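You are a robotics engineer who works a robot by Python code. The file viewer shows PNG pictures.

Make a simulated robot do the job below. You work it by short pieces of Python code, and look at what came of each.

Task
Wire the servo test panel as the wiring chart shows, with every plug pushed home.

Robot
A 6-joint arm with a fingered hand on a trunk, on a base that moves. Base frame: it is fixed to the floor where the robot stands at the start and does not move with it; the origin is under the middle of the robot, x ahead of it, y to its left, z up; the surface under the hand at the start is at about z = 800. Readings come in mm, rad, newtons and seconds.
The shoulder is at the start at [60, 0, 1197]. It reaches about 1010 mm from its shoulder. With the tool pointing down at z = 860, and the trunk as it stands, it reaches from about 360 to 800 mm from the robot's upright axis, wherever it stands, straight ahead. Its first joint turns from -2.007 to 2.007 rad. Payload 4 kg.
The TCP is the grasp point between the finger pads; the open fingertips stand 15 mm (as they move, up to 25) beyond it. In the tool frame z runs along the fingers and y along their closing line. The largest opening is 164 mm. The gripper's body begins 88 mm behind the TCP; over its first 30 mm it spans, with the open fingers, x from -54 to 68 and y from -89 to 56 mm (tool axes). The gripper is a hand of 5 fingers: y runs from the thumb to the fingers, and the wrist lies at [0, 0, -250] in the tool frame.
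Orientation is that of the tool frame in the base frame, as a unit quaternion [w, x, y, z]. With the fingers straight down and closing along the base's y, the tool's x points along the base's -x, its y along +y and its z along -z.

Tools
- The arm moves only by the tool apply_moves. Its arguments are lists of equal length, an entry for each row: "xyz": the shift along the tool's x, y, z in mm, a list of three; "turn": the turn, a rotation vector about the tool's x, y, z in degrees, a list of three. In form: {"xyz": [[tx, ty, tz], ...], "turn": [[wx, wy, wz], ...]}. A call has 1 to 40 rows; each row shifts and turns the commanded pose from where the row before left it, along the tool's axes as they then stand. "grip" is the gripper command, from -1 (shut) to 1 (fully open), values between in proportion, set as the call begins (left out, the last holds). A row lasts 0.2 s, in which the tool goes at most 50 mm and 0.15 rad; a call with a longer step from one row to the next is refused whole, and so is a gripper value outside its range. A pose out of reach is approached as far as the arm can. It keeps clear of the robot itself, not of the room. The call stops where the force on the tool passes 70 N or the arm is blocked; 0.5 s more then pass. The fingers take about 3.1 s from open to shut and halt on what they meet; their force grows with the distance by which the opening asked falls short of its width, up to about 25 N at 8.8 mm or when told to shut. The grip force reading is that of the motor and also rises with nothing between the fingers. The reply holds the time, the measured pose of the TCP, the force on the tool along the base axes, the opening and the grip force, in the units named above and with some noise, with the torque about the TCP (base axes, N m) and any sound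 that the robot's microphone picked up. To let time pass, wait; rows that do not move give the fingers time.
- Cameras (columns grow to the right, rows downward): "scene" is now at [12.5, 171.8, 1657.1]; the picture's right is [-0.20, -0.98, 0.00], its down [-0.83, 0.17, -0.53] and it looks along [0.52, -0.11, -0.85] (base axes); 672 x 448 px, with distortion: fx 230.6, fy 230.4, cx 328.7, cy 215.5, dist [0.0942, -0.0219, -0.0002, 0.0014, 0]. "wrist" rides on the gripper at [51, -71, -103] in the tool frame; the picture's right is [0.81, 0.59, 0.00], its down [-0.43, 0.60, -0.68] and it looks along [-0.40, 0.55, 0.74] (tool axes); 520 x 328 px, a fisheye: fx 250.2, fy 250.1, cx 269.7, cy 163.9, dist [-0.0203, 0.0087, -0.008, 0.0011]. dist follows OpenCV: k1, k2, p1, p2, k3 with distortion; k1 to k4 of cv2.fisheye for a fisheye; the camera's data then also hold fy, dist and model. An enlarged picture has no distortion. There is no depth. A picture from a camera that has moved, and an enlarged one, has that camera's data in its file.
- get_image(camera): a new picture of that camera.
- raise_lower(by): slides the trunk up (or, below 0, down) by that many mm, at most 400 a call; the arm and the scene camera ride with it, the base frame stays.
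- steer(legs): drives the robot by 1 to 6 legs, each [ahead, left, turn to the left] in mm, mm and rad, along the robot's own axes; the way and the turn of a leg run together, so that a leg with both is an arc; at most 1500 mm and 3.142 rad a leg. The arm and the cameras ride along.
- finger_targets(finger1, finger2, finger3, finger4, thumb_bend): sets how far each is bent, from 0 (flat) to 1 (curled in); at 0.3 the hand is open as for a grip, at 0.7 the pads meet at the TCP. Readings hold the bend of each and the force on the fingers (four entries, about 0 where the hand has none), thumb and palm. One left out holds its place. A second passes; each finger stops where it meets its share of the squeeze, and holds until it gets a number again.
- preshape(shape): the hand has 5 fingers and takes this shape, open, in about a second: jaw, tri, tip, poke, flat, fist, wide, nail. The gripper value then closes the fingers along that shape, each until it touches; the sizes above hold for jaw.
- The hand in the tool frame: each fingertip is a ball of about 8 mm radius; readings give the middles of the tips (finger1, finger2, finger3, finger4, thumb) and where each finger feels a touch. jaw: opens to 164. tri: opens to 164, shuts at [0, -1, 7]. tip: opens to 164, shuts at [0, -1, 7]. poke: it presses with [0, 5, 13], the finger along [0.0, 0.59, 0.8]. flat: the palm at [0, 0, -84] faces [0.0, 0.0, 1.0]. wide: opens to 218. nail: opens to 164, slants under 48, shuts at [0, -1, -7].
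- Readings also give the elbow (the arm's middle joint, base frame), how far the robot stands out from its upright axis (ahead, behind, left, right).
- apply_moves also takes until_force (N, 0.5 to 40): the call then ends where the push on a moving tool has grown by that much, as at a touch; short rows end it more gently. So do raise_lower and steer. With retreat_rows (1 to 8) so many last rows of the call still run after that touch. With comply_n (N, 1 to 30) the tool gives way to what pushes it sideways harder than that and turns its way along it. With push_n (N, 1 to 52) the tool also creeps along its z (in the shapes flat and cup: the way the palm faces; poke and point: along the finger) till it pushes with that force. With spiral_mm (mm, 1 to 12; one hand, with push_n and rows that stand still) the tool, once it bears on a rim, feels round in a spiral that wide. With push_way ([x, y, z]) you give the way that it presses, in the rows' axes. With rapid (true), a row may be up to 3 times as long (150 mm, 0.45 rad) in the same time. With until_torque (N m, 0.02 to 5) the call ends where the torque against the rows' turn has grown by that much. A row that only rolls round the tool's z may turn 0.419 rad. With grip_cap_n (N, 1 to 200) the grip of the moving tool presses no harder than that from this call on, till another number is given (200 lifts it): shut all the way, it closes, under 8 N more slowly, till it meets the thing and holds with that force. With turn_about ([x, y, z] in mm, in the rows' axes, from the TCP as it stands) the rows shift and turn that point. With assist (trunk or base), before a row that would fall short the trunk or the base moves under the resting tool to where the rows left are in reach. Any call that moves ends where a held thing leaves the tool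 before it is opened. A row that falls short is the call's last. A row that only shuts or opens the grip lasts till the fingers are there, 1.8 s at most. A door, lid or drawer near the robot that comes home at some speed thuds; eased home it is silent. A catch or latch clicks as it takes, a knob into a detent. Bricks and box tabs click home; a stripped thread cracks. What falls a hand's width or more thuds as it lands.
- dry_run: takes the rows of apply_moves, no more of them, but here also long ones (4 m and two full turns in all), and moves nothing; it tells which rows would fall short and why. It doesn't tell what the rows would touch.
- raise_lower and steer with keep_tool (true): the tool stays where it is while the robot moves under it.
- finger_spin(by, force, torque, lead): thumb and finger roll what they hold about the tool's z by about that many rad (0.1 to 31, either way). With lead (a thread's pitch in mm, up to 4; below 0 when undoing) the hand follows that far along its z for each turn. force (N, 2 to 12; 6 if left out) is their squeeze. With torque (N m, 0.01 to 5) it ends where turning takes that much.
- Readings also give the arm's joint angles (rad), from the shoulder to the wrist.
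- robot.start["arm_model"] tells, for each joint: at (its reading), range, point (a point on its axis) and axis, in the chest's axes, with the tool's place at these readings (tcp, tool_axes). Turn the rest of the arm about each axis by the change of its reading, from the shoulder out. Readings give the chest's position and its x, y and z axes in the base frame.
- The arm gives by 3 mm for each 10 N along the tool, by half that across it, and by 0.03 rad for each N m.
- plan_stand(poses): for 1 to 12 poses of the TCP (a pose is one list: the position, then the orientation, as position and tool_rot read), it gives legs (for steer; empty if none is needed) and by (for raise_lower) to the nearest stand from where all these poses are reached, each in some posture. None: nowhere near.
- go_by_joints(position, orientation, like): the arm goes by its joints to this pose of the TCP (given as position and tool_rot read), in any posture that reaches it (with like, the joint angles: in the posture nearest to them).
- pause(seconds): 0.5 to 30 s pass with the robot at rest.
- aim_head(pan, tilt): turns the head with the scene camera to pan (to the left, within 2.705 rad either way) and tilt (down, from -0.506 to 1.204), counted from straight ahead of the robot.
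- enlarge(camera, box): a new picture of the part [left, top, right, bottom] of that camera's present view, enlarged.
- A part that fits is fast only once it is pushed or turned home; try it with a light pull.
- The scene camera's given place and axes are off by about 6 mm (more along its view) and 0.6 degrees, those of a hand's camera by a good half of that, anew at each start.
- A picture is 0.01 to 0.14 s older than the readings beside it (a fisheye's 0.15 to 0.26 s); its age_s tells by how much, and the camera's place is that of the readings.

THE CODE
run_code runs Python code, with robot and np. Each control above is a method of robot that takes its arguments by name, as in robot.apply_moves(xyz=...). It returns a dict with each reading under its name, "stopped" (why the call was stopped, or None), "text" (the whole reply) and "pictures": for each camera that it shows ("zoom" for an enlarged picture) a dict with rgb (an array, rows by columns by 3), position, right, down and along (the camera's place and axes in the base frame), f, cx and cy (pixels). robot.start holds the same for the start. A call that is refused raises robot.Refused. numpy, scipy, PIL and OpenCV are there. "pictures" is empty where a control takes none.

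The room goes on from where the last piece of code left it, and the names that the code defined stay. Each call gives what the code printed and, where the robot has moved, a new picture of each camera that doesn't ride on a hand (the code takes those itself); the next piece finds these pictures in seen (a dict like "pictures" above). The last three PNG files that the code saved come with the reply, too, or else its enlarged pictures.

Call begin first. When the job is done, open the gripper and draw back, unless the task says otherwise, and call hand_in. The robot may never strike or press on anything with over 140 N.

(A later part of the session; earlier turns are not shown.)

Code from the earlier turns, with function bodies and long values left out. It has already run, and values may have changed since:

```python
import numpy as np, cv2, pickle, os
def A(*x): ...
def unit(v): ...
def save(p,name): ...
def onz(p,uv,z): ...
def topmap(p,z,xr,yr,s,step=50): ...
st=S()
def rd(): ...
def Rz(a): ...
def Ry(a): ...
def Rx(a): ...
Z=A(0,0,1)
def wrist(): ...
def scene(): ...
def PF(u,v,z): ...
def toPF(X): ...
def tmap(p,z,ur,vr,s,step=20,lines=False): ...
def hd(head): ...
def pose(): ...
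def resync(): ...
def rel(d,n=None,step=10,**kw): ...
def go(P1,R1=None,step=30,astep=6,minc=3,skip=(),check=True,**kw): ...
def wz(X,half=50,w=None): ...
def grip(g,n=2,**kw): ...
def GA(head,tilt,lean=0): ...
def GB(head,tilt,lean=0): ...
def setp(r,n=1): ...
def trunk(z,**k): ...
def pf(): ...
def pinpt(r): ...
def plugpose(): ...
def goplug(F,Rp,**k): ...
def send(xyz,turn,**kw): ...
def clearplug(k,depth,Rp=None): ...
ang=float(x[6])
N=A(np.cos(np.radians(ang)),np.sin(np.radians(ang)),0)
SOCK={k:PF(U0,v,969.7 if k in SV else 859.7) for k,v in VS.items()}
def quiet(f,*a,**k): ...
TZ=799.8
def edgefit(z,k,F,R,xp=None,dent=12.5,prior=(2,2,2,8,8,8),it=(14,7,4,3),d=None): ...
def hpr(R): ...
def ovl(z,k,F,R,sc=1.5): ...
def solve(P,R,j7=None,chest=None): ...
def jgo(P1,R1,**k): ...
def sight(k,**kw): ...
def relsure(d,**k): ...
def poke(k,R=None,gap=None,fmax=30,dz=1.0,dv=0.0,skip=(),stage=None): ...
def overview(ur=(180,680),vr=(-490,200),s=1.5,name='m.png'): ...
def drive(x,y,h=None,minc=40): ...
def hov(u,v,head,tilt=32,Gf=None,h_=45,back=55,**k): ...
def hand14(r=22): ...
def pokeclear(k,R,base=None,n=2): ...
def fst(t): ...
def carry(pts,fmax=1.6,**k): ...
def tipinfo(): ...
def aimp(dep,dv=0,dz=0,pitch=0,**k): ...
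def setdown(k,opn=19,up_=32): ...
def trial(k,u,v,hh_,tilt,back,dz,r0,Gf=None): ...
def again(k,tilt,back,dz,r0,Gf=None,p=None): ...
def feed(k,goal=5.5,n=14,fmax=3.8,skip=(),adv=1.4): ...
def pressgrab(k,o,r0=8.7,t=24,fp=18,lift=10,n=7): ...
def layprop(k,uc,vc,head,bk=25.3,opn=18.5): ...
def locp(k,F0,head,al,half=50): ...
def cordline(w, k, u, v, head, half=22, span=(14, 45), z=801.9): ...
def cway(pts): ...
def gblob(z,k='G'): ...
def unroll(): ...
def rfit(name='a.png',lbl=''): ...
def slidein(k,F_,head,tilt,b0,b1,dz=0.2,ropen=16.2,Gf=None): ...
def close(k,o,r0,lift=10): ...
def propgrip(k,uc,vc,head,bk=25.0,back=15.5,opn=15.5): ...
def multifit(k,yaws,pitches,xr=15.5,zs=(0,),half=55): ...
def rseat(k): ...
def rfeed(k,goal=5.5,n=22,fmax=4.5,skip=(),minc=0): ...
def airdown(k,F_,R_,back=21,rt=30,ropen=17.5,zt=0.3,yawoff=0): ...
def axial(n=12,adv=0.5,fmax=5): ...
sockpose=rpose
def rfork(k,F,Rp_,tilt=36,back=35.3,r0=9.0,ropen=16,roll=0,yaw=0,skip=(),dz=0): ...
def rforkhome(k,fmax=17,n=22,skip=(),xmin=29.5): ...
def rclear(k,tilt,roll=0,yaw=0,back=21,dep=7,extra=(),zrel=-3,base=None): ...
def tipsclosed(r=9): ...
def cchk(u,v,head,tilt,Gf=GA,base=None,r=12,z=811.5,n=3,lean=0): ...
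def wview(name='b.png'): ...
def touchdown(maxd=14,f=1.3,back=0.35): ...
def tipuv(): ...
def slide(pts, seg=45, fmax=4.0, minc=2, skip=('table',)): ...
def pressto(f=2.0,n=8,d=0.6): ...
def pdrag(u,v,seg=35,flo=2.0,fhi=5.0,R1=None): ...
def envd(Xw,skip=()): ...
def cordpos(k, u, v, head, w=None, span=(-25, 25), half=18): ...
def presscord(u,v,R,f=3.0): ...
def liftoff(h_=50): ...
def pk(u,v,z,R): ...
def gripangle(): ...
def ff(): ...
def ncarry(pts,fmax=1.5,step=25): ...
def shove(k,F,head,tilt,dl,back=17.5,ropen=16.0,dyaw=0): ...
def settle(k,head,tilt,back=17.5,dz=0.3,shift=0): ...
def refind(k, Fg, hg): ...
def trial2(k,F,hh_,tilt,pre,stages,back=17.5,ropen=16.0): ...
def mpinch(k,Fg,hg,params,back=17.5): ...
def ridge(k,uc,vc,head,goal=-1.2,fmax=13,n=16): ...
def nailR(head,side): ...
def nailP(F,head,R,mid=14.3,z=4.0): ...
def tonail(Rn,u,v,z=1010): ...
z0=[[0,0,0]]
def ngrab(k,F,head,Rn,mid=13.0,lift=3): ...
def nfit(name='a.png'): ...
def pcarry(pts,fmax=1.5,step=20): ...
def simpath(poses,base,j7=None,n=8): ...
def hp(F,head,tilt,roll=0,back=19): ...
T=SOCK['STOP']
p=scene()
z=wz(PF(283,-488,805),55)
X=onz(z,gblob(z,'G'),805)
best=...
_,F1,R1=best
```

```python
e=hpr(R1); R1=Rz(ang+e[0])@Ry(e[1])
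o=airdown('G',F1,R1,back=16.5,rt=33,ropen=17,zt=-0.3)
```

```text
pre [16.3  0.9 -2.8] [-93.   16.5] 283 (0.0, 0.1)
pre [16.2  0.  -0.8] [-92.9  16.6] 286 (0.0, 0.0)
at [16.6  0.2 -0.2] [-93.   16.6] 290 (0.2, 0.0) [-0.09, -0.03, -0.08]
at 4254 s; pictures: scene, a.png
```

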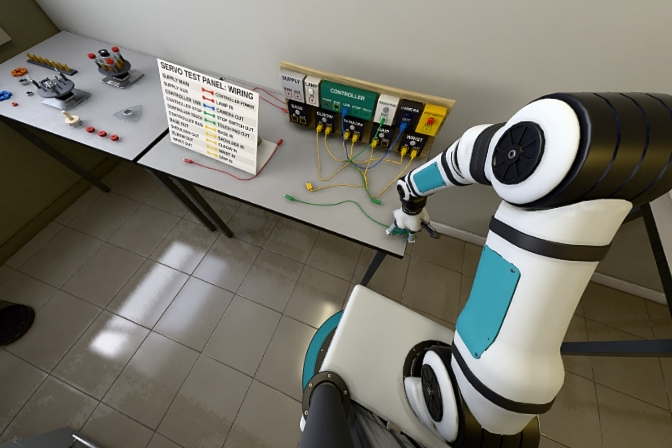

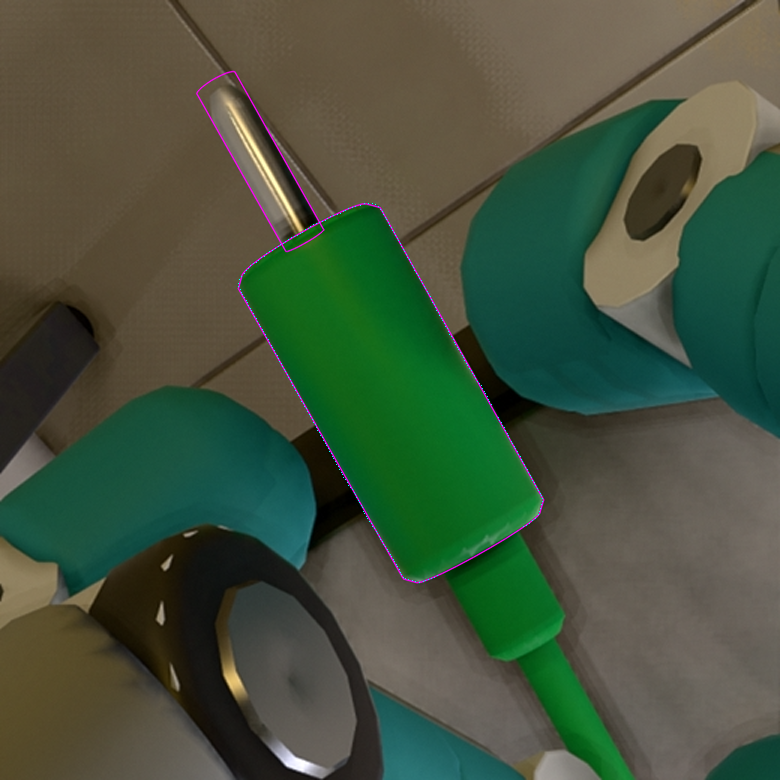

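```python
ok=close('G',o,10.2,lift=14); print(ok,gripangle(),st.r['fingertips'][0],st.r['fingertips'][3])
def rollR(roll,pitch=0,head=0): return Rz(ang+head)@Ry(pitch)@Rx(roll)
for ro in (0,15,22,30): print(ro,clearplug('STOP',7,rollR(ro)))
```

```text
closed (7.9, 5.8) 2.3  plug [ 285.6 -498.5  811.2] [-78.6  22.3] rel [16.3  0.7 -0.7] n 151 (5.9, 5.9) x 13.4 -11.5
True [-3.0, -3.0] [13.4, -5.8, 7.6] [-11.5, -2.4, 7.0]
0 (0.59, 0.0, [(0.3, 'plugUSB', 'f4l1'), (11.5, 'upper', 'f4l1'), (36.9, 'lower', 'f4l2'), (43.5, 'board', 'f4l1')])
15 (0.87, 0.0, [(7.0, 'plugUSB', 'f4l2'), (11.5, 'upper', 'f4l1'), (34.8, 'lower', 'f1l2'), (43.5, 'board', 'f4l1')])
22 (1.0, 0.0, [(9.6, 'plugUSB', 'f4l2'), (11.5, 'upper', 'f4l1'), (33.6, 'lower', 'f1l2'), (43.2, 'plugTP', 'f1l0')])
30 (0.82, 0.0, [(11.5, 'upper', 'f4l1'), (11.6, 'plugUSB', 'f4l2'), (32.2, 'lower', 'f1l2'), (39.9, 'tp', 'cam')])
at 4258 s; pictures: scene, a.png
```

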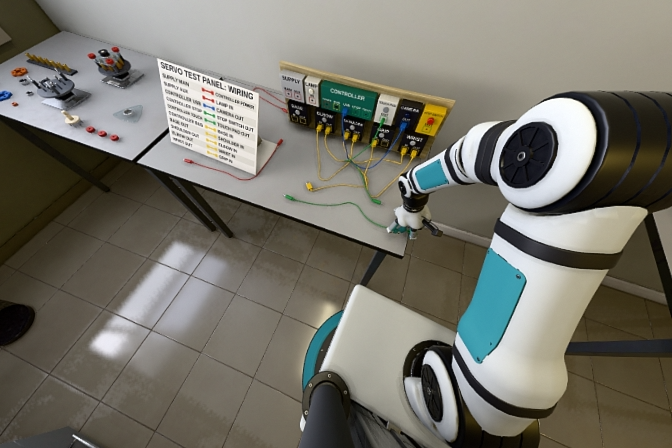

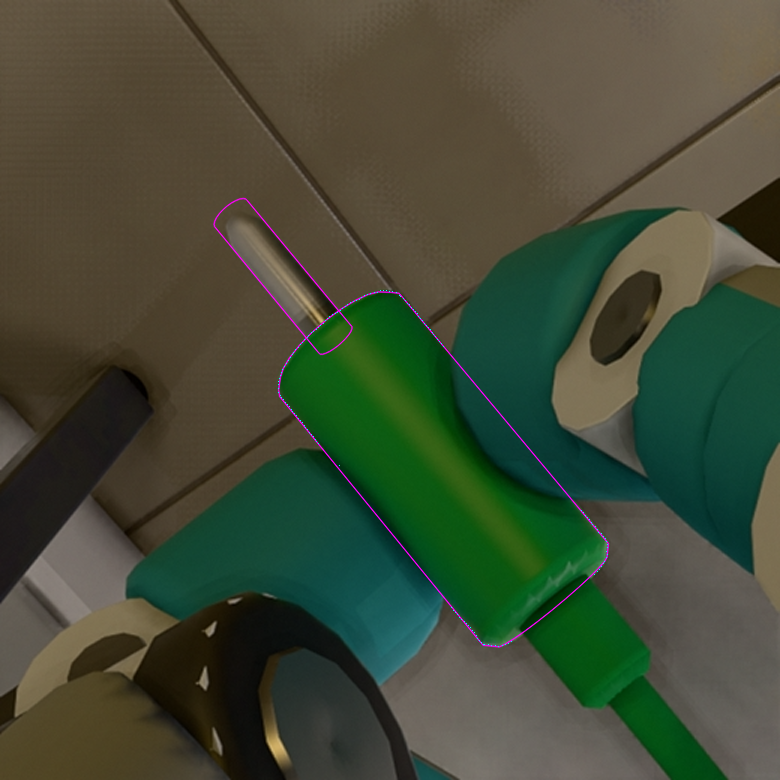

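```python
st.sk='STOP'; st.T=SOCK['STOP'].copy()
ok=carry([(295,-480,860,-75,12),(340,-390,920,-60,5),(440,-240,975,-30,0)]); rfit(None)
ok=ok and carry([(520,-150,972,-3,0)]); rfit(None)
F,Rp_=plugpose(); goplug(PF(535,-145,970),rollR(22),astep=4); rd(); rfit('a.png'); print(gripangle(),np.round(st.r['joint angles'],1), clearplug('STOP',7))
wview()
```

```text
(295, -480, 860, -75, 12) F [-0.5 -0.1  0. ] (5.9, 5.9)
(340, -390, 920, -60, 5) F [ 0.2 -0.4 -0. ] (5.9, 5.8)
(440, -240, 975, -30, 0) F [0.3 0.1 0. ] (6.0, 5.8)
 plug [ 440.6 -239.6  974.3] [-31.2  -1.4] rel [16.6  1.2 -1.7] n 126 (6.0, 5.8) x 13.4 -11.5
(520, -150, 972, -3, 0) F [-0.1  0.1 -0. ] (5.9, 6.0)
 plug [ 520.1 -150.4  972.1] [-2.4  1.1] rel [16.5  1.  -1.2] n 123 (5.9, 6.0) x 13.4 -11.5
 plug [ 534.9 -144.8  970.2] [-0.4 -0.2] rel [16.5  1.6 -1. ] n 141 (5.9, 5.9) x 13.4 -11.5
[14.0, -24.0] [-0.7  0.7  0.   1.5 -0.5  0.3 -1.7] (0.96, 0.0, [(10.5, 'plugUSB', 'f4l2'), (11.9, 'upper', 'f4l1'), (34.1, 'lower', 'f1l2'), (41.8, 'plugTP', 'f1l0')])
at 4272 s; pictures: scene, a.png, b.png
```

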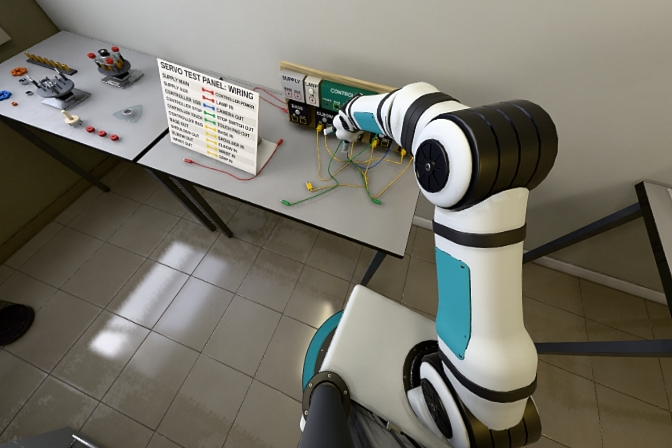

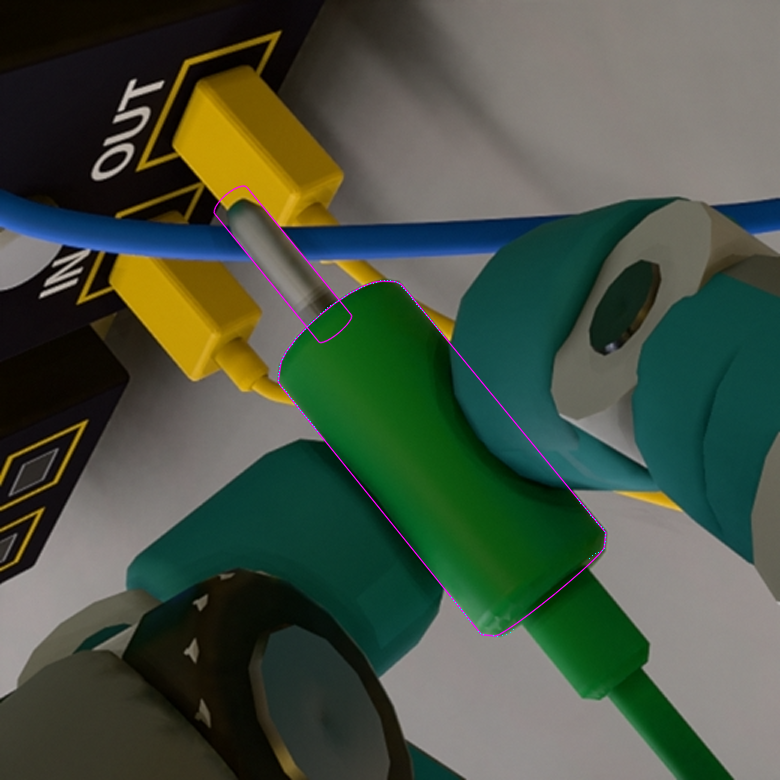

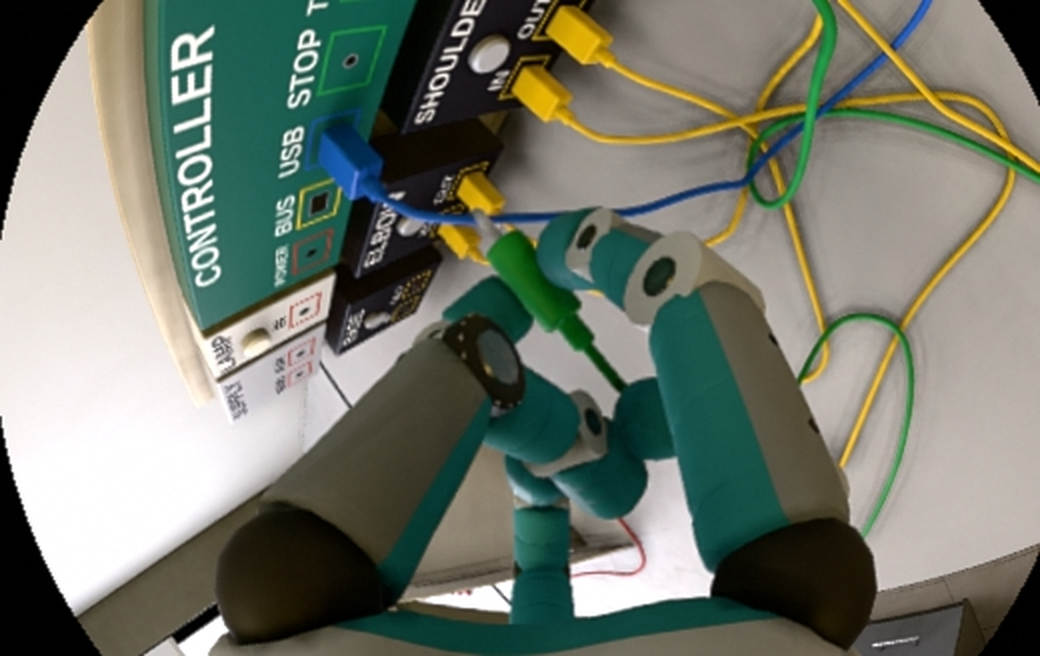

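```python
def rbias(mag=1.1):
    d=toPF(unit(plugpose()[0]-wrist()['position'])); return mag*d[1],mag*d[2]
def rapproach(k):
    aimp(-27,step=10); rd(); sight(k); rfit(None)
    dv,dz=rbias(); aimp(-11,dv,dz,step=6,minc=0); rd(); sight(k); rfit(None)
    aimp(-3,dv,dz,step=4,minc=0); rd(); gap,t,e,f=rseat(k)
    if np.hypot(t[1]-dv,t[2]-dz)>0.4: aimp(-3,dv,dz,step=4,minc=0); rd(); gap,t,e,f=rseat(k)
    print('bias',round(dv,2),round(dz,2),'gap %.1f'%gap,np.round(t,1),np.round(e[:2],1),np.round(f,1),pf())
    save(ovl(st.z,st.k,*plugpose()),'a.png')
rapproach('STOP')
```

```text
sight [ 0.17  0.2  -0.92] rms 0.01 POWER BUS TOUCH
 plug [ 584.2 -145.9  970.1] [-0.1 -0.1] rel [16.3  1.2 -0.5] n 111 (5.9, 5.9) x 13.4 -11.5
sight [ 0.8  -0.12 -0.7 ] rms 0.00 TOUCH
 plug [ 600.6 -144.1  968.3] [-0.6 -0.7] rel [16.4  1.2 -0.6] n 117 (5.9, 5.9) x 13.4 -11.5
bias 0.78 -0.71 gap 17.2 [-3.1  1.  -0.4] [-0.  -0.4] [-0.3 -0.4 -0.2] (5.9, 5.9)
at 4277 s; pictures: scene, a.png
```

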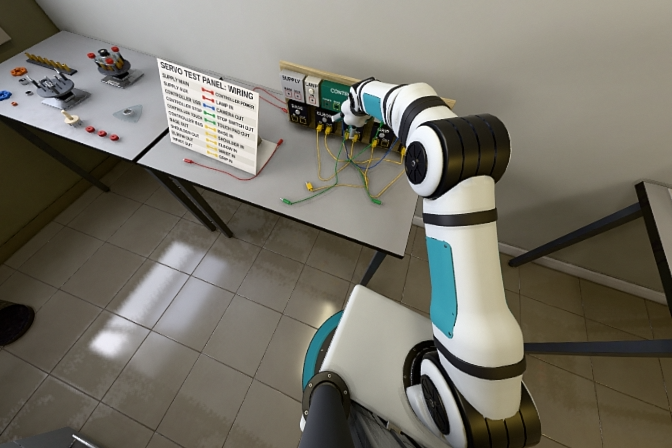

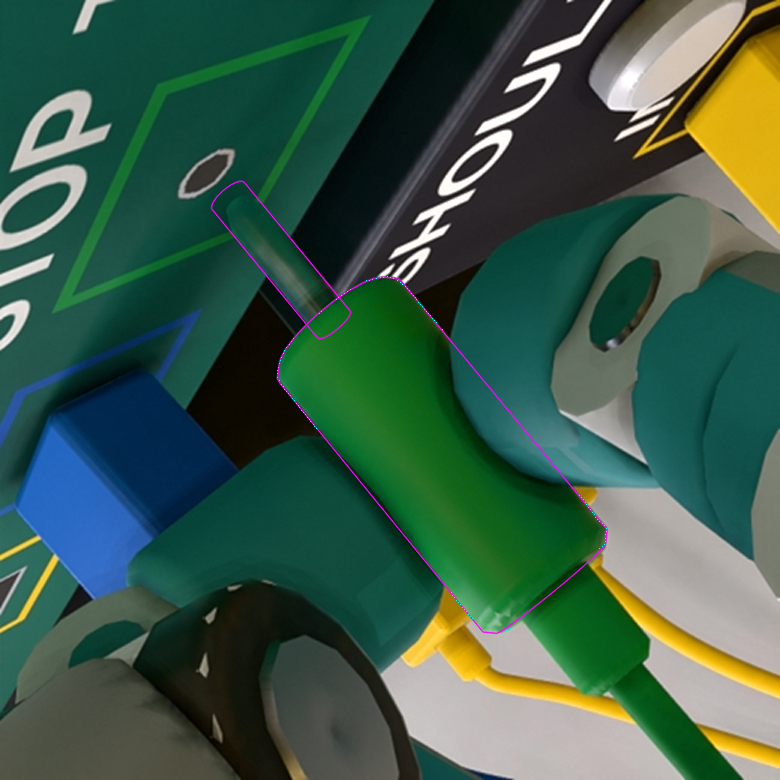

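```python
out=rfeed('STOP',goal=6.0,n=22,fmax=4.8)
print(st.r['fingertips'])
```

```text
gap 15.7 tip[-1.6  1.  -0.4] hp[ 0.  -0.4] rel[16.4  1.3 -0.7] n107 F[-0.2 -0.5 -0.2] (5.9, 5.9) 
gap 14.1 tip[ 0.   1.  -0.4] hp[ 0.2 -0.2] rel[16.3  1.2 -0.6] n101 F[ 0.3 -0.4 -0.2] (5.9, 5.9) 
gap 13.4 tip[ 0.7  1.  -0.4] hp[-0.1 -0.6] rel[16.4  1.4 -0.8] n97 F[-0.   0.2  0.1] (5.9, 5.8) 
gap 12.7 tip[ 1.4  1.  -0.4] hp[ 0.4 -0.1] rel[16.3  1.2 -0.6] n104 F[ 0.1  0.5 -0.2] (5.9, 5.9) 
gap 12.0 tip[ 2.1  0.9 -0. ] hp[-0.5 -1.4] rel[16.4  1.5 -0.8] n81 F[-0.   0.1  0.2] (6.0, 5.8) 
gap 11.3 tip[2.8 0.7 0.4] hp[-0.8 -1.6] rel[16.4  1.6 -0.9] n80 F[-0.1 -0.2 -0.2] (6.0, 5.9) 
gap 10.1 tip[4.  0.4 0.7] hp[-0.8 -1.6] rel[15.4 -0.9 -1.5] n47 F[-1.1  0.4  0.4] (4.8, 5.6) 
gap 8.8 tip[ 5.2  0.5 -0.7] hp[1.5 2.2] rel[15.6  1.3 -1. ] n75 F[-3.7  1.3  0.8] (7.5, 8.8) 
gap 8.0 tip[ 6.1  0.8 -0.8] hp[1.3 1.3] rel[15.5  1.2 -1. ] n73 F[-3.8  1.1  0.4] (7.5, 8.8) 
gap 6.4 tip[ 7.6  1.7 -1.7] hp[2.5 2.5] rel[15.9  0.9 -0.9] n49 F[-3.1  1.3  0.3] (7.2, 8.9) 
gap 5.9 tip[ 8.2  1.7 -2.3] hp[0.8 1.9] rel[15.6  1.1 -1.2] n55 F[-3.5  0.8  0.3] (7.5, 8.5) 
in
[[12.7, -6.5, 8.8], [16.4, 22.3, -32.0], [-16.0, 21.5, -32.0], [-10.3, -4.4, 6.9], [0.3, 28.3, -40.0]]
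at 4291 s; pictures: scene, a.png
```

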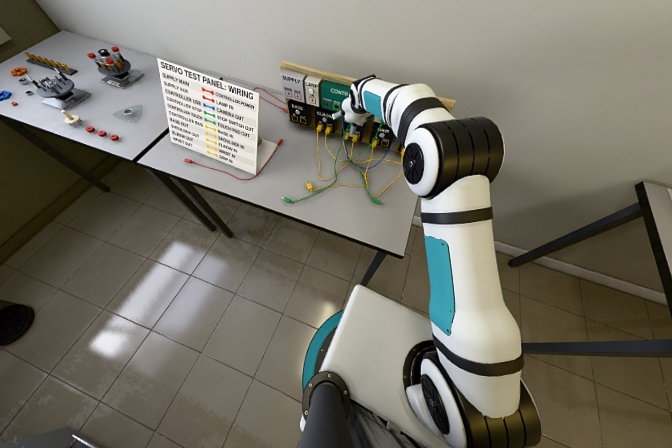

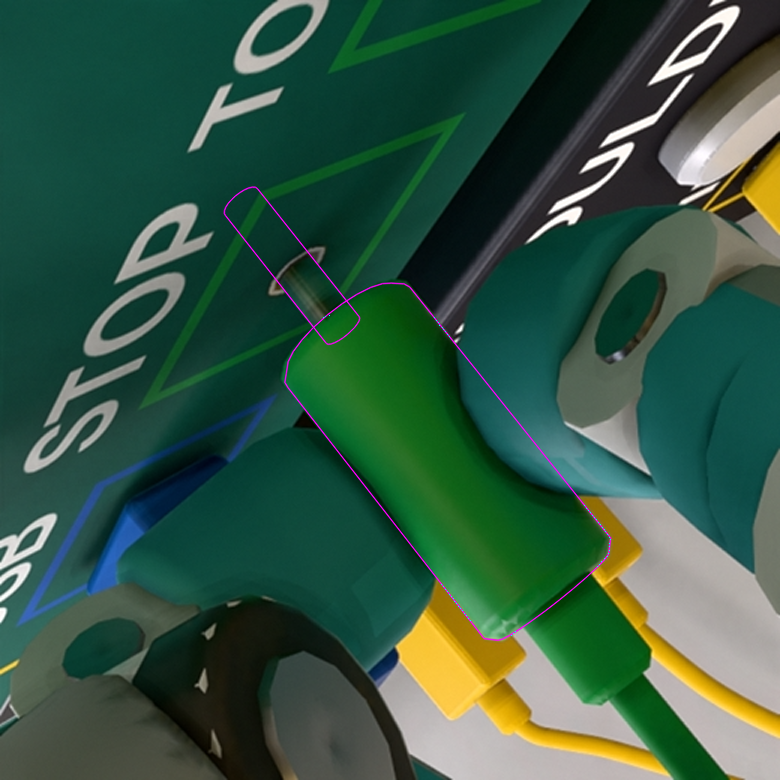

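```python
def rletgo(k,ro=16.5):
    f=toPF(st.r['mean force']); relsure(N*max(f[0]*0.3,-1.5),n=2,filt=0)
    setp(ro); rd(); print('open',pf())
    relsure(-N*26+Z*8,step=4); rd(); resync(); quiet(sight,k)
    F_,Rp_,im=sockpose(k,st.gap); save(im,'a.png'); st.gap=float((st.T-F_)@N); return F_,Rp_
F_,Rp_=rletgo('STOP')
print(pokeclear('STOP',GB(0,48)),pokeclear('STOP',GB(10,48)))
```

```text
open (0.3, 0.0)
in socket [-5.8  1.6 -0.7] [-0.9  0.7] 162 0.024
(0.84, [(18.0, 'upper', 'f2l1'), (22.4, 'plugUSB', 'f5l2')], array([-0.74,  0.87,  0.  ,  1.21, -1.  ,  0.57,  1.4 ])) (1.02, [(12.2, 'upper', 'f3l0'), (22.4, 'plugUSB', 'f5l2')], array([-0.7 ,  0.82,  0.  ,  1.3 , -0.98,  0.39,  1.25]))
at 4295 s; pictures: scene, a.png
```

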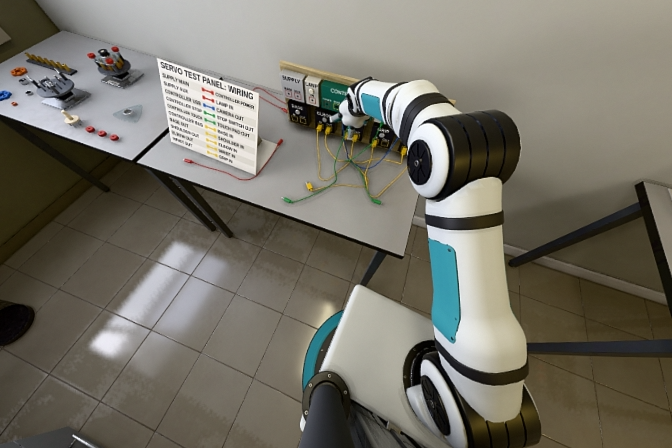

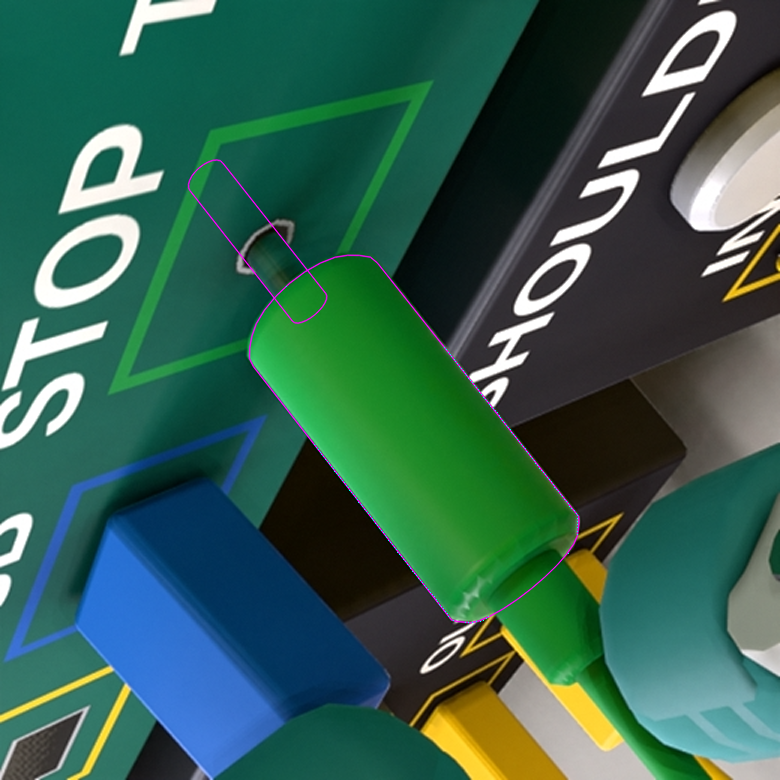

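```python
def rverify(k,yaw=0,tilt=36,name='a.png'):
    R=GA(yaw,tilt); P=SOCK[k]-N*75+Z*25-R@pinpt(15)
    jgo(P,R); rd(); resync(); st.sk=None; sight(k)
    F_,Rp_,im=sockpose(k,0.0); save(im,name); return float((st.T-F_)@N)
ok=poke('STOP',dz=0.5,fmax=22)
hand14(22); print(rverify('STOP'))
```

```text
sight [ 0.31  0.84 -0.68] rms 0.00 GO
poke -53:3 -53:4 -51:4 -50:5 -48:7 -48:9 -44:8 end [-43.81  -0.7    1.21] [-7.27 -0.02 -0.1 ] SNAP
sight [0.97 0.25 0.62] rms 0.01 LAMP POWER BUS
in socket [ 0.6  0.8 -1.3] [-1.3 -1.8] 98 0.031
-0.5717250727675677
at 4335 s; pictures: scene, a.png
```

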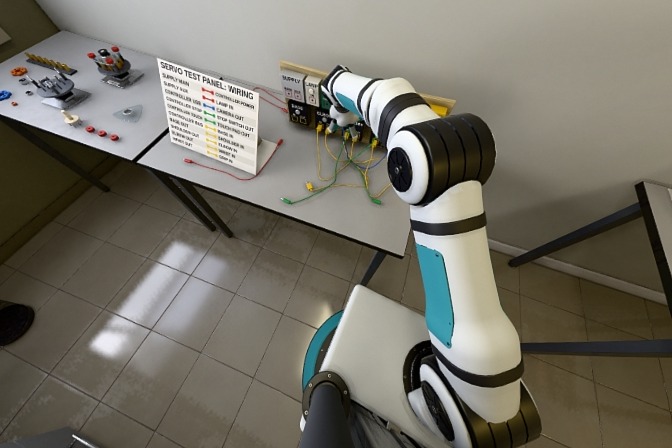

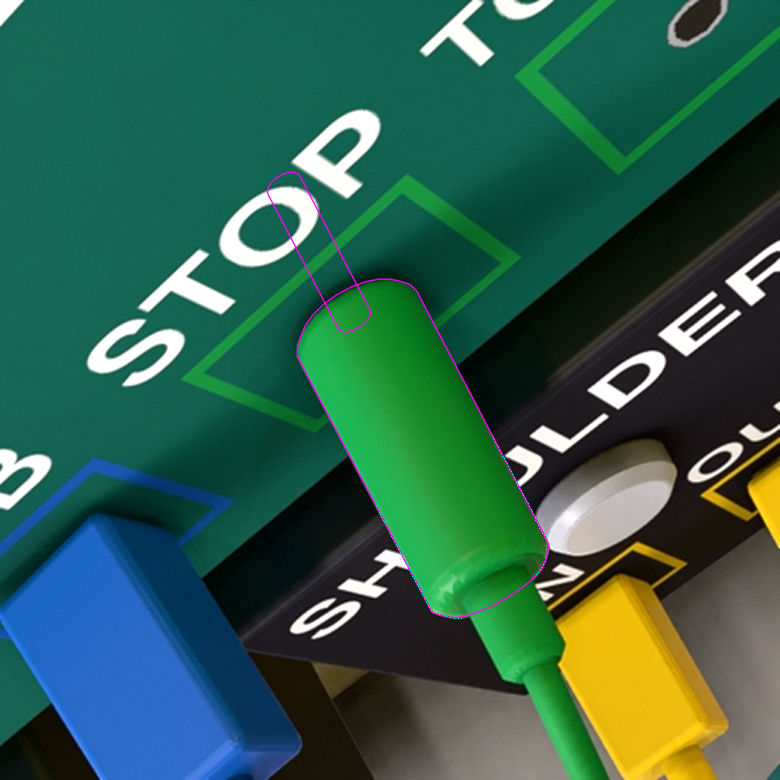

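```python
rel(-N*50+Z*70,step=20); jgo(PF(330,-620,1080),GA(-50,25))
overview(ur=(170,680),vr=(-500,200),s=1.6)
```

```text
at 4341 s; pictures: scene, m.png
```

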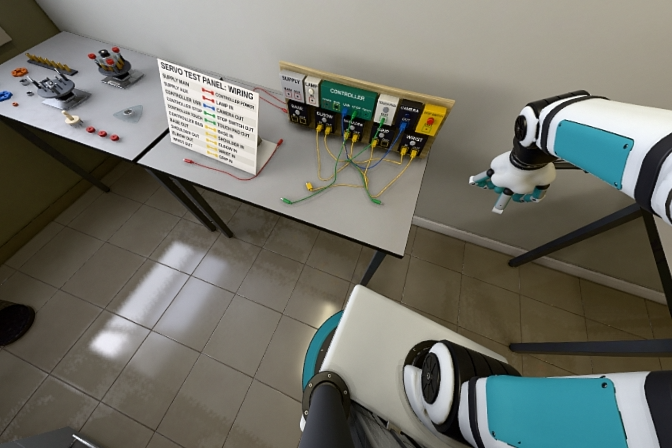

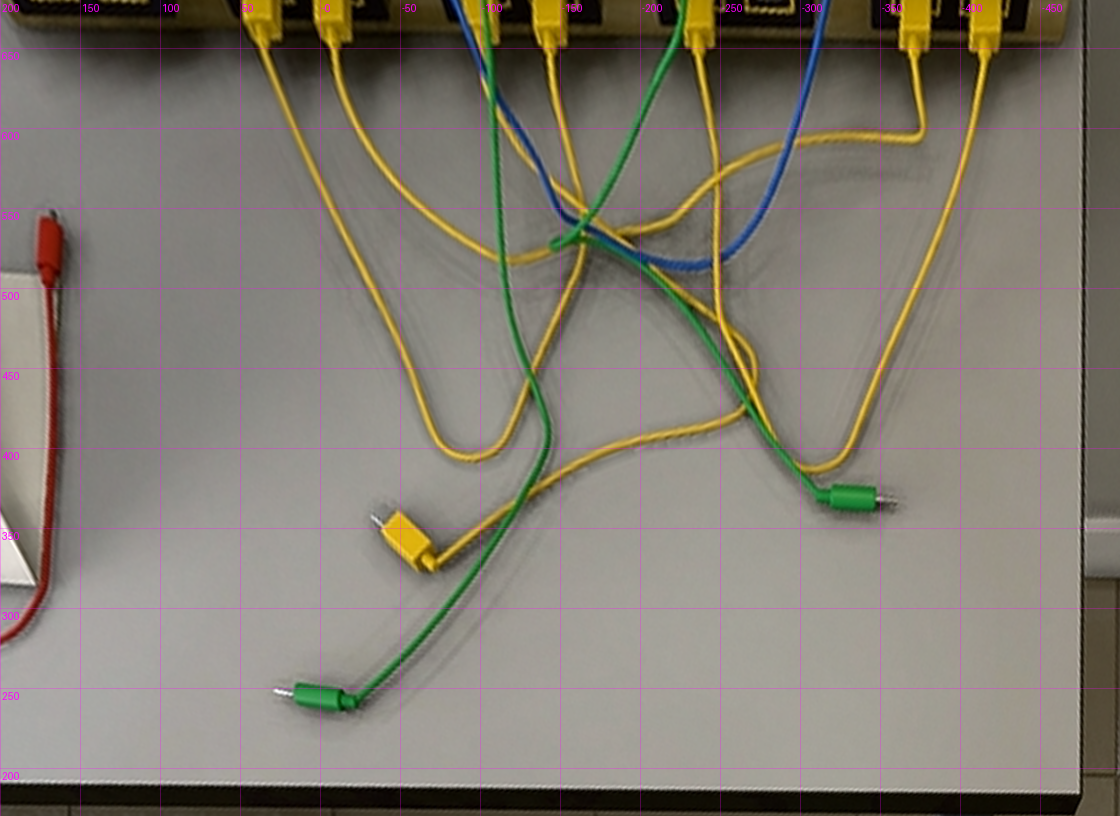

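```python
hov(368,-346,-90,tilt=15,h_=70,back=75)
z=wz(PF(410,-340,803),110); save(tmap(z,803,(330,500),(-420,-250),5.5,10,True),'a.png')
F_,R_=locp('G',PF(368,-346,806.3),-90,0)
c=cordpos('Y',430,-342,-22,z,span=(-20,25),half=12)
for side in (1,-1):
    Rn=nailR(-90,side); print(side,solve(nailP(F_,-90,Rn),Rn), solve(nailP(PF(421,-365,806),-112,nailR(-112,side)),nailR(-112,side)))
```

```text
locp [ 371.  -350.7  803. ] [-92.88   0.12  -0.01] 227 0.043
cord [ 429.1 -344.2] -23.4 45
1 (0.7497791693091096, array([-0.5 ,  0.73,  0.  ,  1.75,  0.  ,  0.66,  0.41])) (0.6629914186446473, array([-0.43,  0.82,  0.  ,  1.57,  0.  ,  0.75,  0.73]))
-1 (0.2729992935151193, array([-0.5 ,  0.72,  0.  ,  1.77,  0.  ,  0.66, -2.73])) (0.5963588797317758, array([-0.44,  0.81,  0.  ,  1.58,  0.  ,  0.74, -2.41]))
at 4347 s; pictures: scene, a.png, b.png
```

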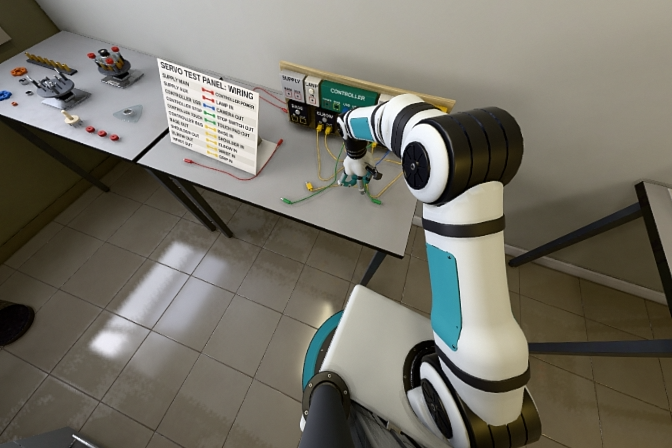

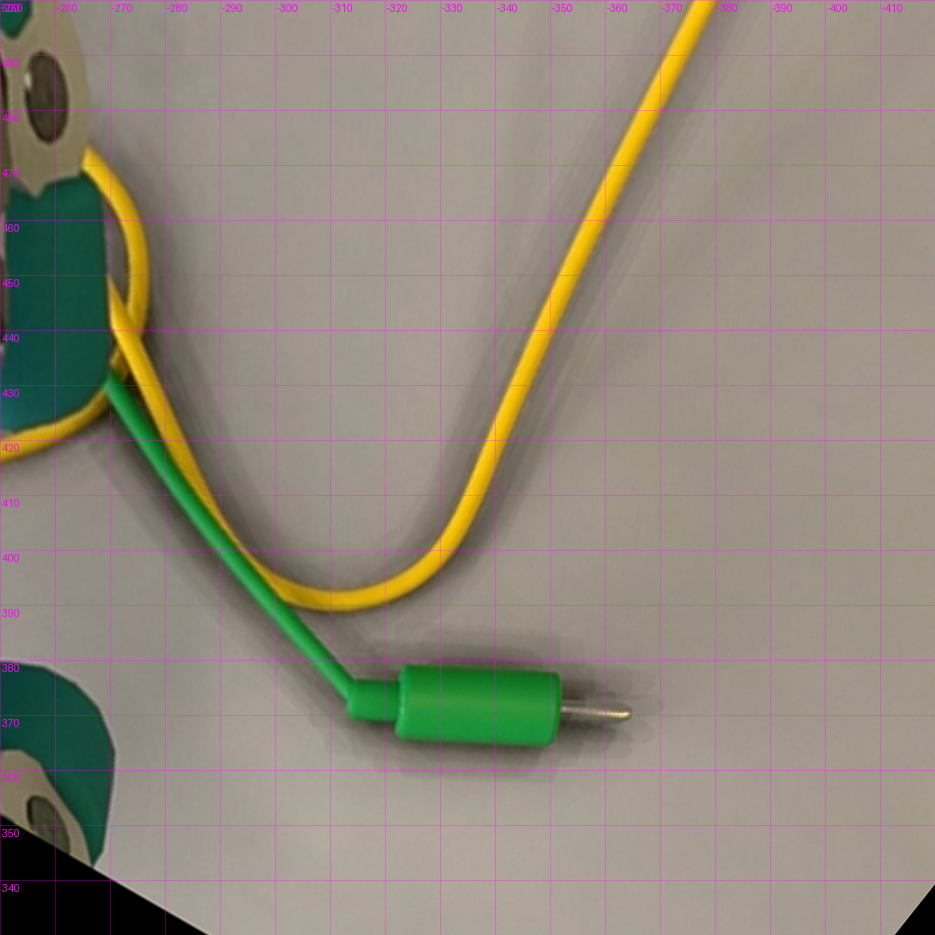

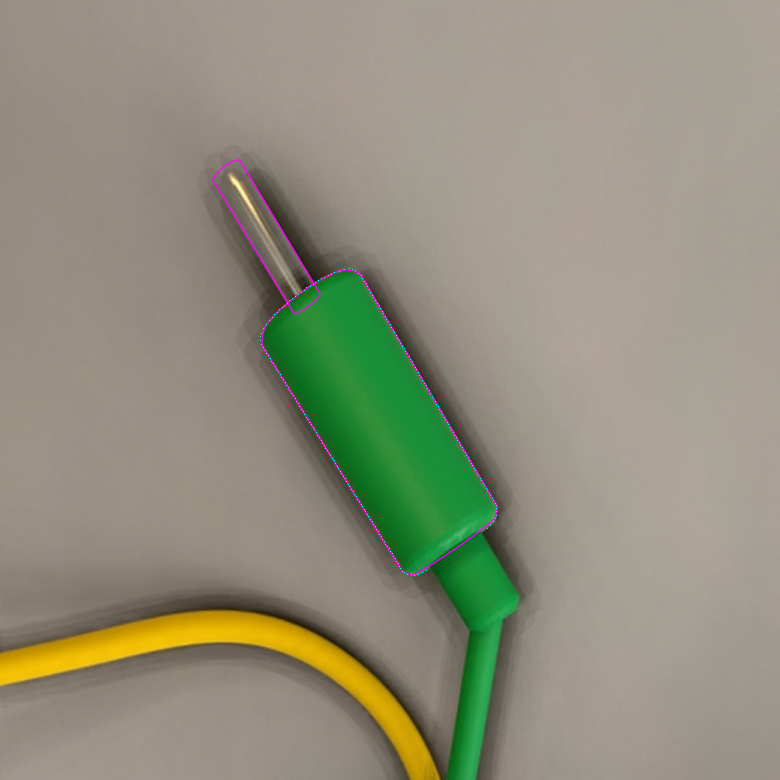

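```python
F_=PF(371.2,-350.2,806.3); h_=-93; Rn=nailR(h_,-1)
tonail(Rn,350,-340); go(nailP(F_,h_,Rn,12.5)+Z*40,Rn); rd()
ok=ngrab('G',F_,h_,Rn,mid=12.5); nfit()
```

```text
nail None [np.float64(9.3), np.float64(6.7), np.float64(6.6), np.float64(9.6), np.float64(7.2)] 10.8 [0.1, 3.1, 2.6, 0.0, 5.6, 0.0] [None, [8.2, 5.4, -6.4], [-8.1, 6.4, -6.4], None, [-0.4, -6.9, -8.0]]
nfit [10.6  0.3 -3.7] [-93.3   2.8] 64 0.038
at 4366 s; pictures: scene, a.png
```

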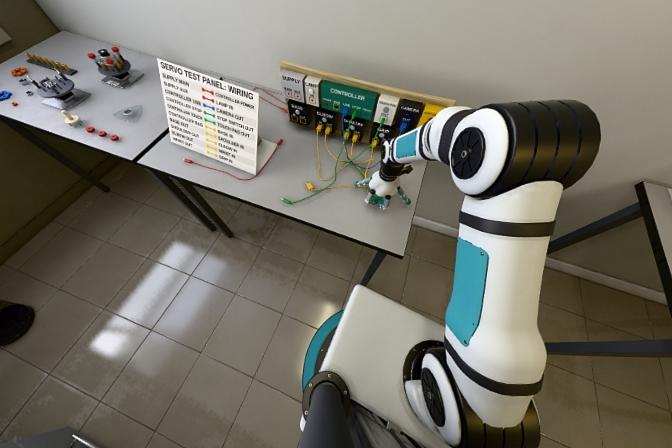

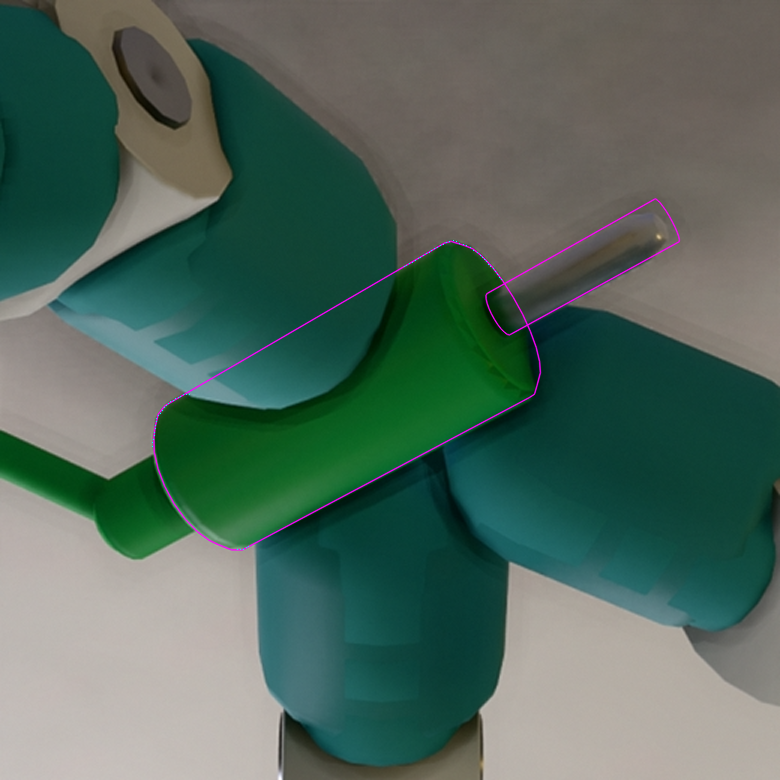

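```python
def nfix(x):
    t=st.r['fingertips']; st.Fh=A(x,(t[4][1]+(t[1][1]+t[2][1])/2)/2,(t[4][2]+(t[1][2]+t[2][2])/2)/2+0.5)
    e=hpr(pose()[1]@st.Rh); st.Rh=pose()[1].T@Rz(ang+e[0])
def nprop(uc,vc,head,bk=24.5,zrel=12.0,wig=True):
    a=hd(head); Rp=Rz(ang+head); F0=PF(uc,vc,TZ+zrel)+a*bk
    if wig:
        goplug(F0+Z*55-a*14,Rp,step=12); goplug(F0+Z*22-a*12,Rp,step=10,minc=0)
    goplug(F0+Z*14,Rp,step=6,minc=0)
    r=quiet(goplug,F0,Rp,step=2,check=False,until_force=6); rd(); print(r['stopped'],np.round(toPF(plugpose()[0]),1),st.r['mean force'],st.r['finger forces'])
    send(z0*2,z0*2,grip=-0.78,grip_cap_n=200); rd(); relsure(Z*8,step=3); grip(-0.66); relsure(Z*35,step=10); rd()
    return F0
nfix(12.3)
F0=nprop(412,-336,-112)
relsure(hd(-112)*30+PF(-22,0,0),step=12); rd()
z=wz(F0-hd(-112)*14,70); save(tmap(z,806,(360,460),(-400,-300),8,10,True),'a.png')
```

```text
None [ 402.8 -359.1  812.1] [0.28, -0.88, 3.32] [0.5, 3.1, 2.6, 0.1, 5.6, 0.1]
at 4379 s; pictures: scene, a.png
```

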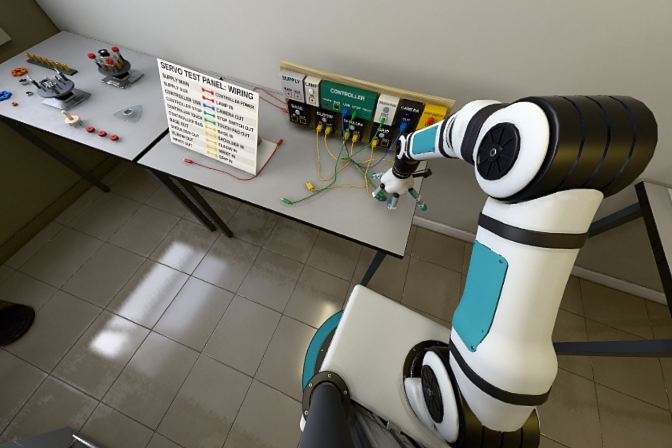

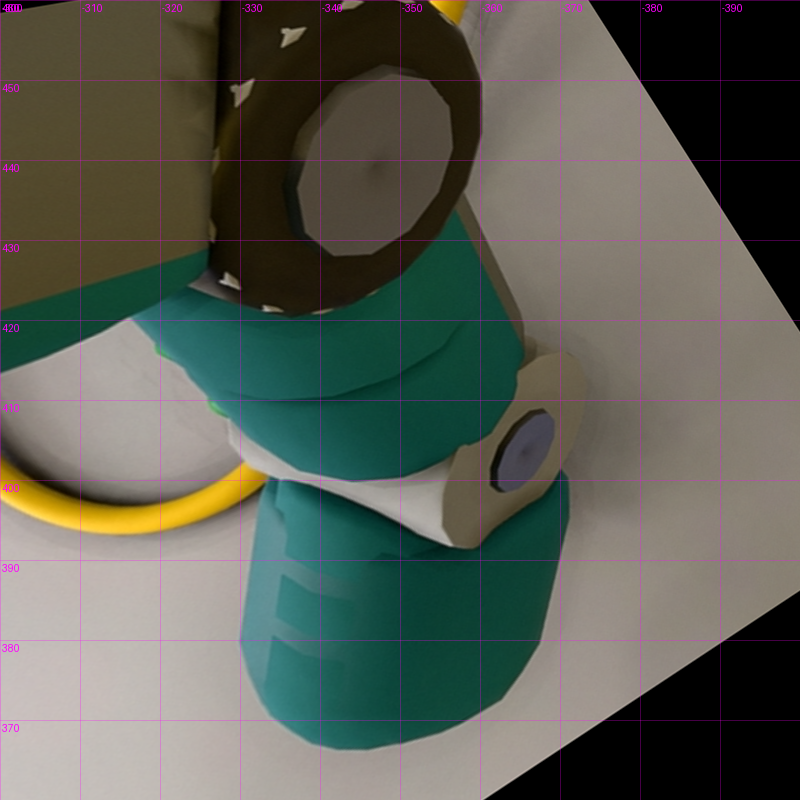

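```python
def to14(u,v,head,tilt=20,h_=45,back=55):
    P0,R0=pose(); go(A(P0[0],P0[1],max(P0[2],960)),R0); hand14(17); hov(u,v,head,tilt=tilt,h_=h_,back=back)
def findair(k,Fg,hg,pitches=(9,0),half=55,name='a.png'):
    z=wz(A(Fg)-hd(hg)*13,half); X=onz(z,gblob(z,k),TZ+8); best=None
    for dh in (0,-15,15,-35,35):
      for pt in pitches:
        Rp=Rz(ang+hg+dh)@Ry(pt); F1,R1,inf=edgefit(z,k,X+Rp[:,0]*14,Rp,prior=(5,5,3,0.01,10,10),it=(24,14,7,4,3))
        sc=inf['n']-1000*inf['rms']
        if best is None or sc>best[0]: best=(sc,F1,R1,inf)
      if best[3]['n']>200 and best[3]['rms']<0.04: break
    _,F1,R1,inf=best; e=hpr(R1); R1=Rz(ang+e[0])@Ry(e[1]); save(ovl(z,k,F1,R1),name)
    print('air',np.round(toPF(F1),1),np.round(e[:2],1),inf['n'],round(inf['rms'],3)); return F1,R1
to14(403,-359,-112)
F1,R1=findair('G',PF(403,-359,806),-112)
```

```text
Traceback (most recent call last):
  File "code440", line 13, in <module>
    to14(403,-359,-112)
    ~~~~^^^^^^^^^^^^^^^
  File "code440", line 2, in to14
    P0,R0=pose(); go(A(P0[0],P0[1],max(P0[2],960)),R0); hand14(17); hov(u,v,head,tilt=tilt,h_=h_,back=back)
                                                                    ~~~^^^^^^^^^^^^^^^^^^^^^^^^^^^^^^^^^^^^
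  File "code86", line 4, in hov
    if np.linalg.norm(P-P0)>120: jgo(P+Z*max(40,min(120,P0[2]-P[2])),R,**k)
                                 ~~~^^^^^^^^^^^^^^^^^^^^^^^^^^^^^^^^^^^^^^^
Exception: no posture -0.02405318152447622 [-0.6   0.83  0.    1.15 -0.22  1.44 -0.61]
at 4389 s; pictures: scene
```

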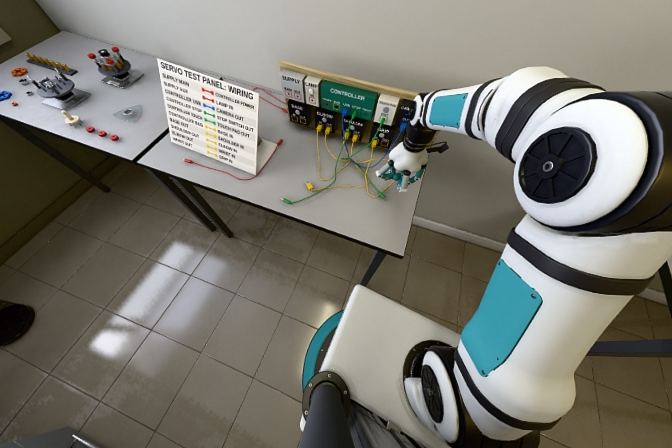

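```python
trunk(1230)
hov(403,-359,-112,tilt=20,h_=45,back=55)
F1,R1=findair('G',PF(403,-359,806),-112); print(st.r['joint angles'])
```

```text
trunk None [-127.2, -564.8, 1228.0]
air [ 399.1 -360.1  804.6] [-120.8    7. ] 228 0.024
[-0.604, 1.169, 0.0, 1.105, -0.234, 1.15, -0.545]
at 4397 s; pictures: scene, a.png
```

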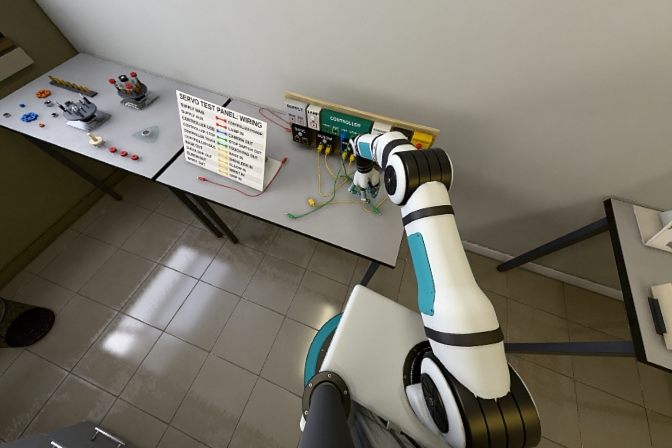

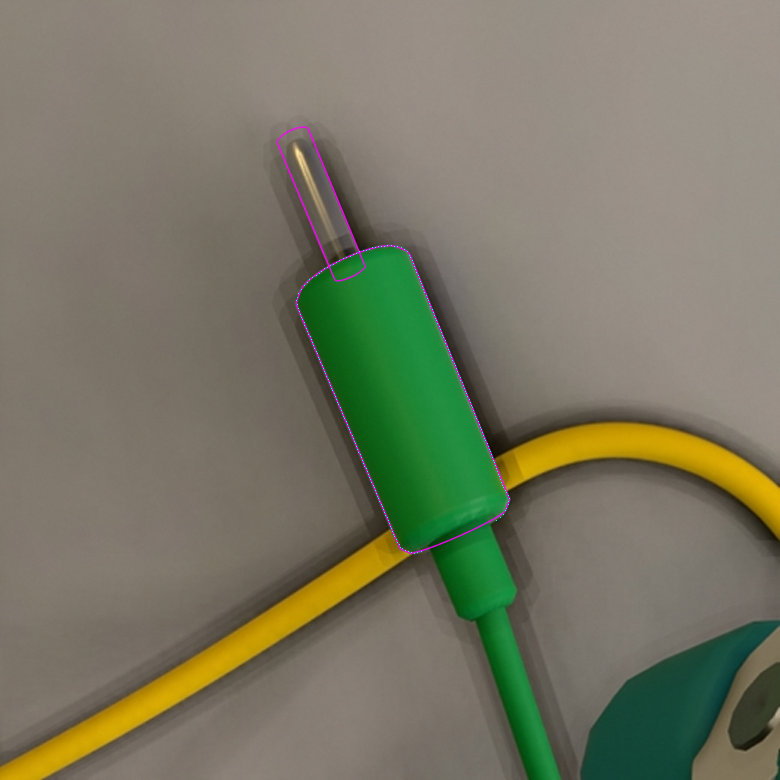

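```python
o=airdown('G',F1,R1,back=17,rt=31,ropen=16.5,zt=-1.2)
if o:
    ok=close('G',o,10.2,lift=14); print(ok,gripangle(),st.r['fingertips'][0],st.r['fingertips'][3])
    for ro in (0,15,22,30): print(ro,clearplug('TOUCH',7,rollR(ro)))
```

```text
pre [15.4  0.5 -3.9] [-120.2    8.7] 139 (0.0, 0.1)
pre [14.2 -0.6 -1.7] [-121.     6.6] 220 (0.0, 0.6)
at [16.6  0.1 -1.1] [-121.    7.] 203 (1.9, 0.0) [0.18, -0.48, 1.39]
closed (7.2, 10.1) 6.0  plug [ 401.3 -356.   817.5] [-120.5    6.1] rel [16.7 -0.6 -2.7] n 145 (6.1, 5.9) x 11.0 -13.9
True [-10.0, -2.0] [11.0, -3.4, 6.9] [-13.9, -3.1, 8.7]
0 (0.74, 0.0, [(1.1, 'plugSTOP', 'f4l1'), (11.0, 'upper', 'f5l0'), (22.3, 'tp', 'f1l0'), (26.4, 'plugTP', 'f1l1')])
15 (0.51, 0.0, [(8.5, 'plugSTOP', 'f4l2'), (11.0, 'upper', 'f5l0'), (14.1, 'plugTP', 'f1l1'), (20.0, 'tp', 'f1l0')])
22 (0.22, 0.0, [(7.7, 'plugTP', 'f1l0'), (11.0, 'upper', 'f5l0'), (11.5, 'plugSTOP', 'f4l2'), (20.3, 'tp', 'f1l0')])
30 (0.57, 0.0, [(-0.3, 'plugTP', 'f1l0'), (11.0, 'upper', 'f5l0'), (13.9, 'plugSTOP', 'f4l2'), (22.6, 'tp', 'f1l0')])
at 4407 s; pictures: scene, a.png
```

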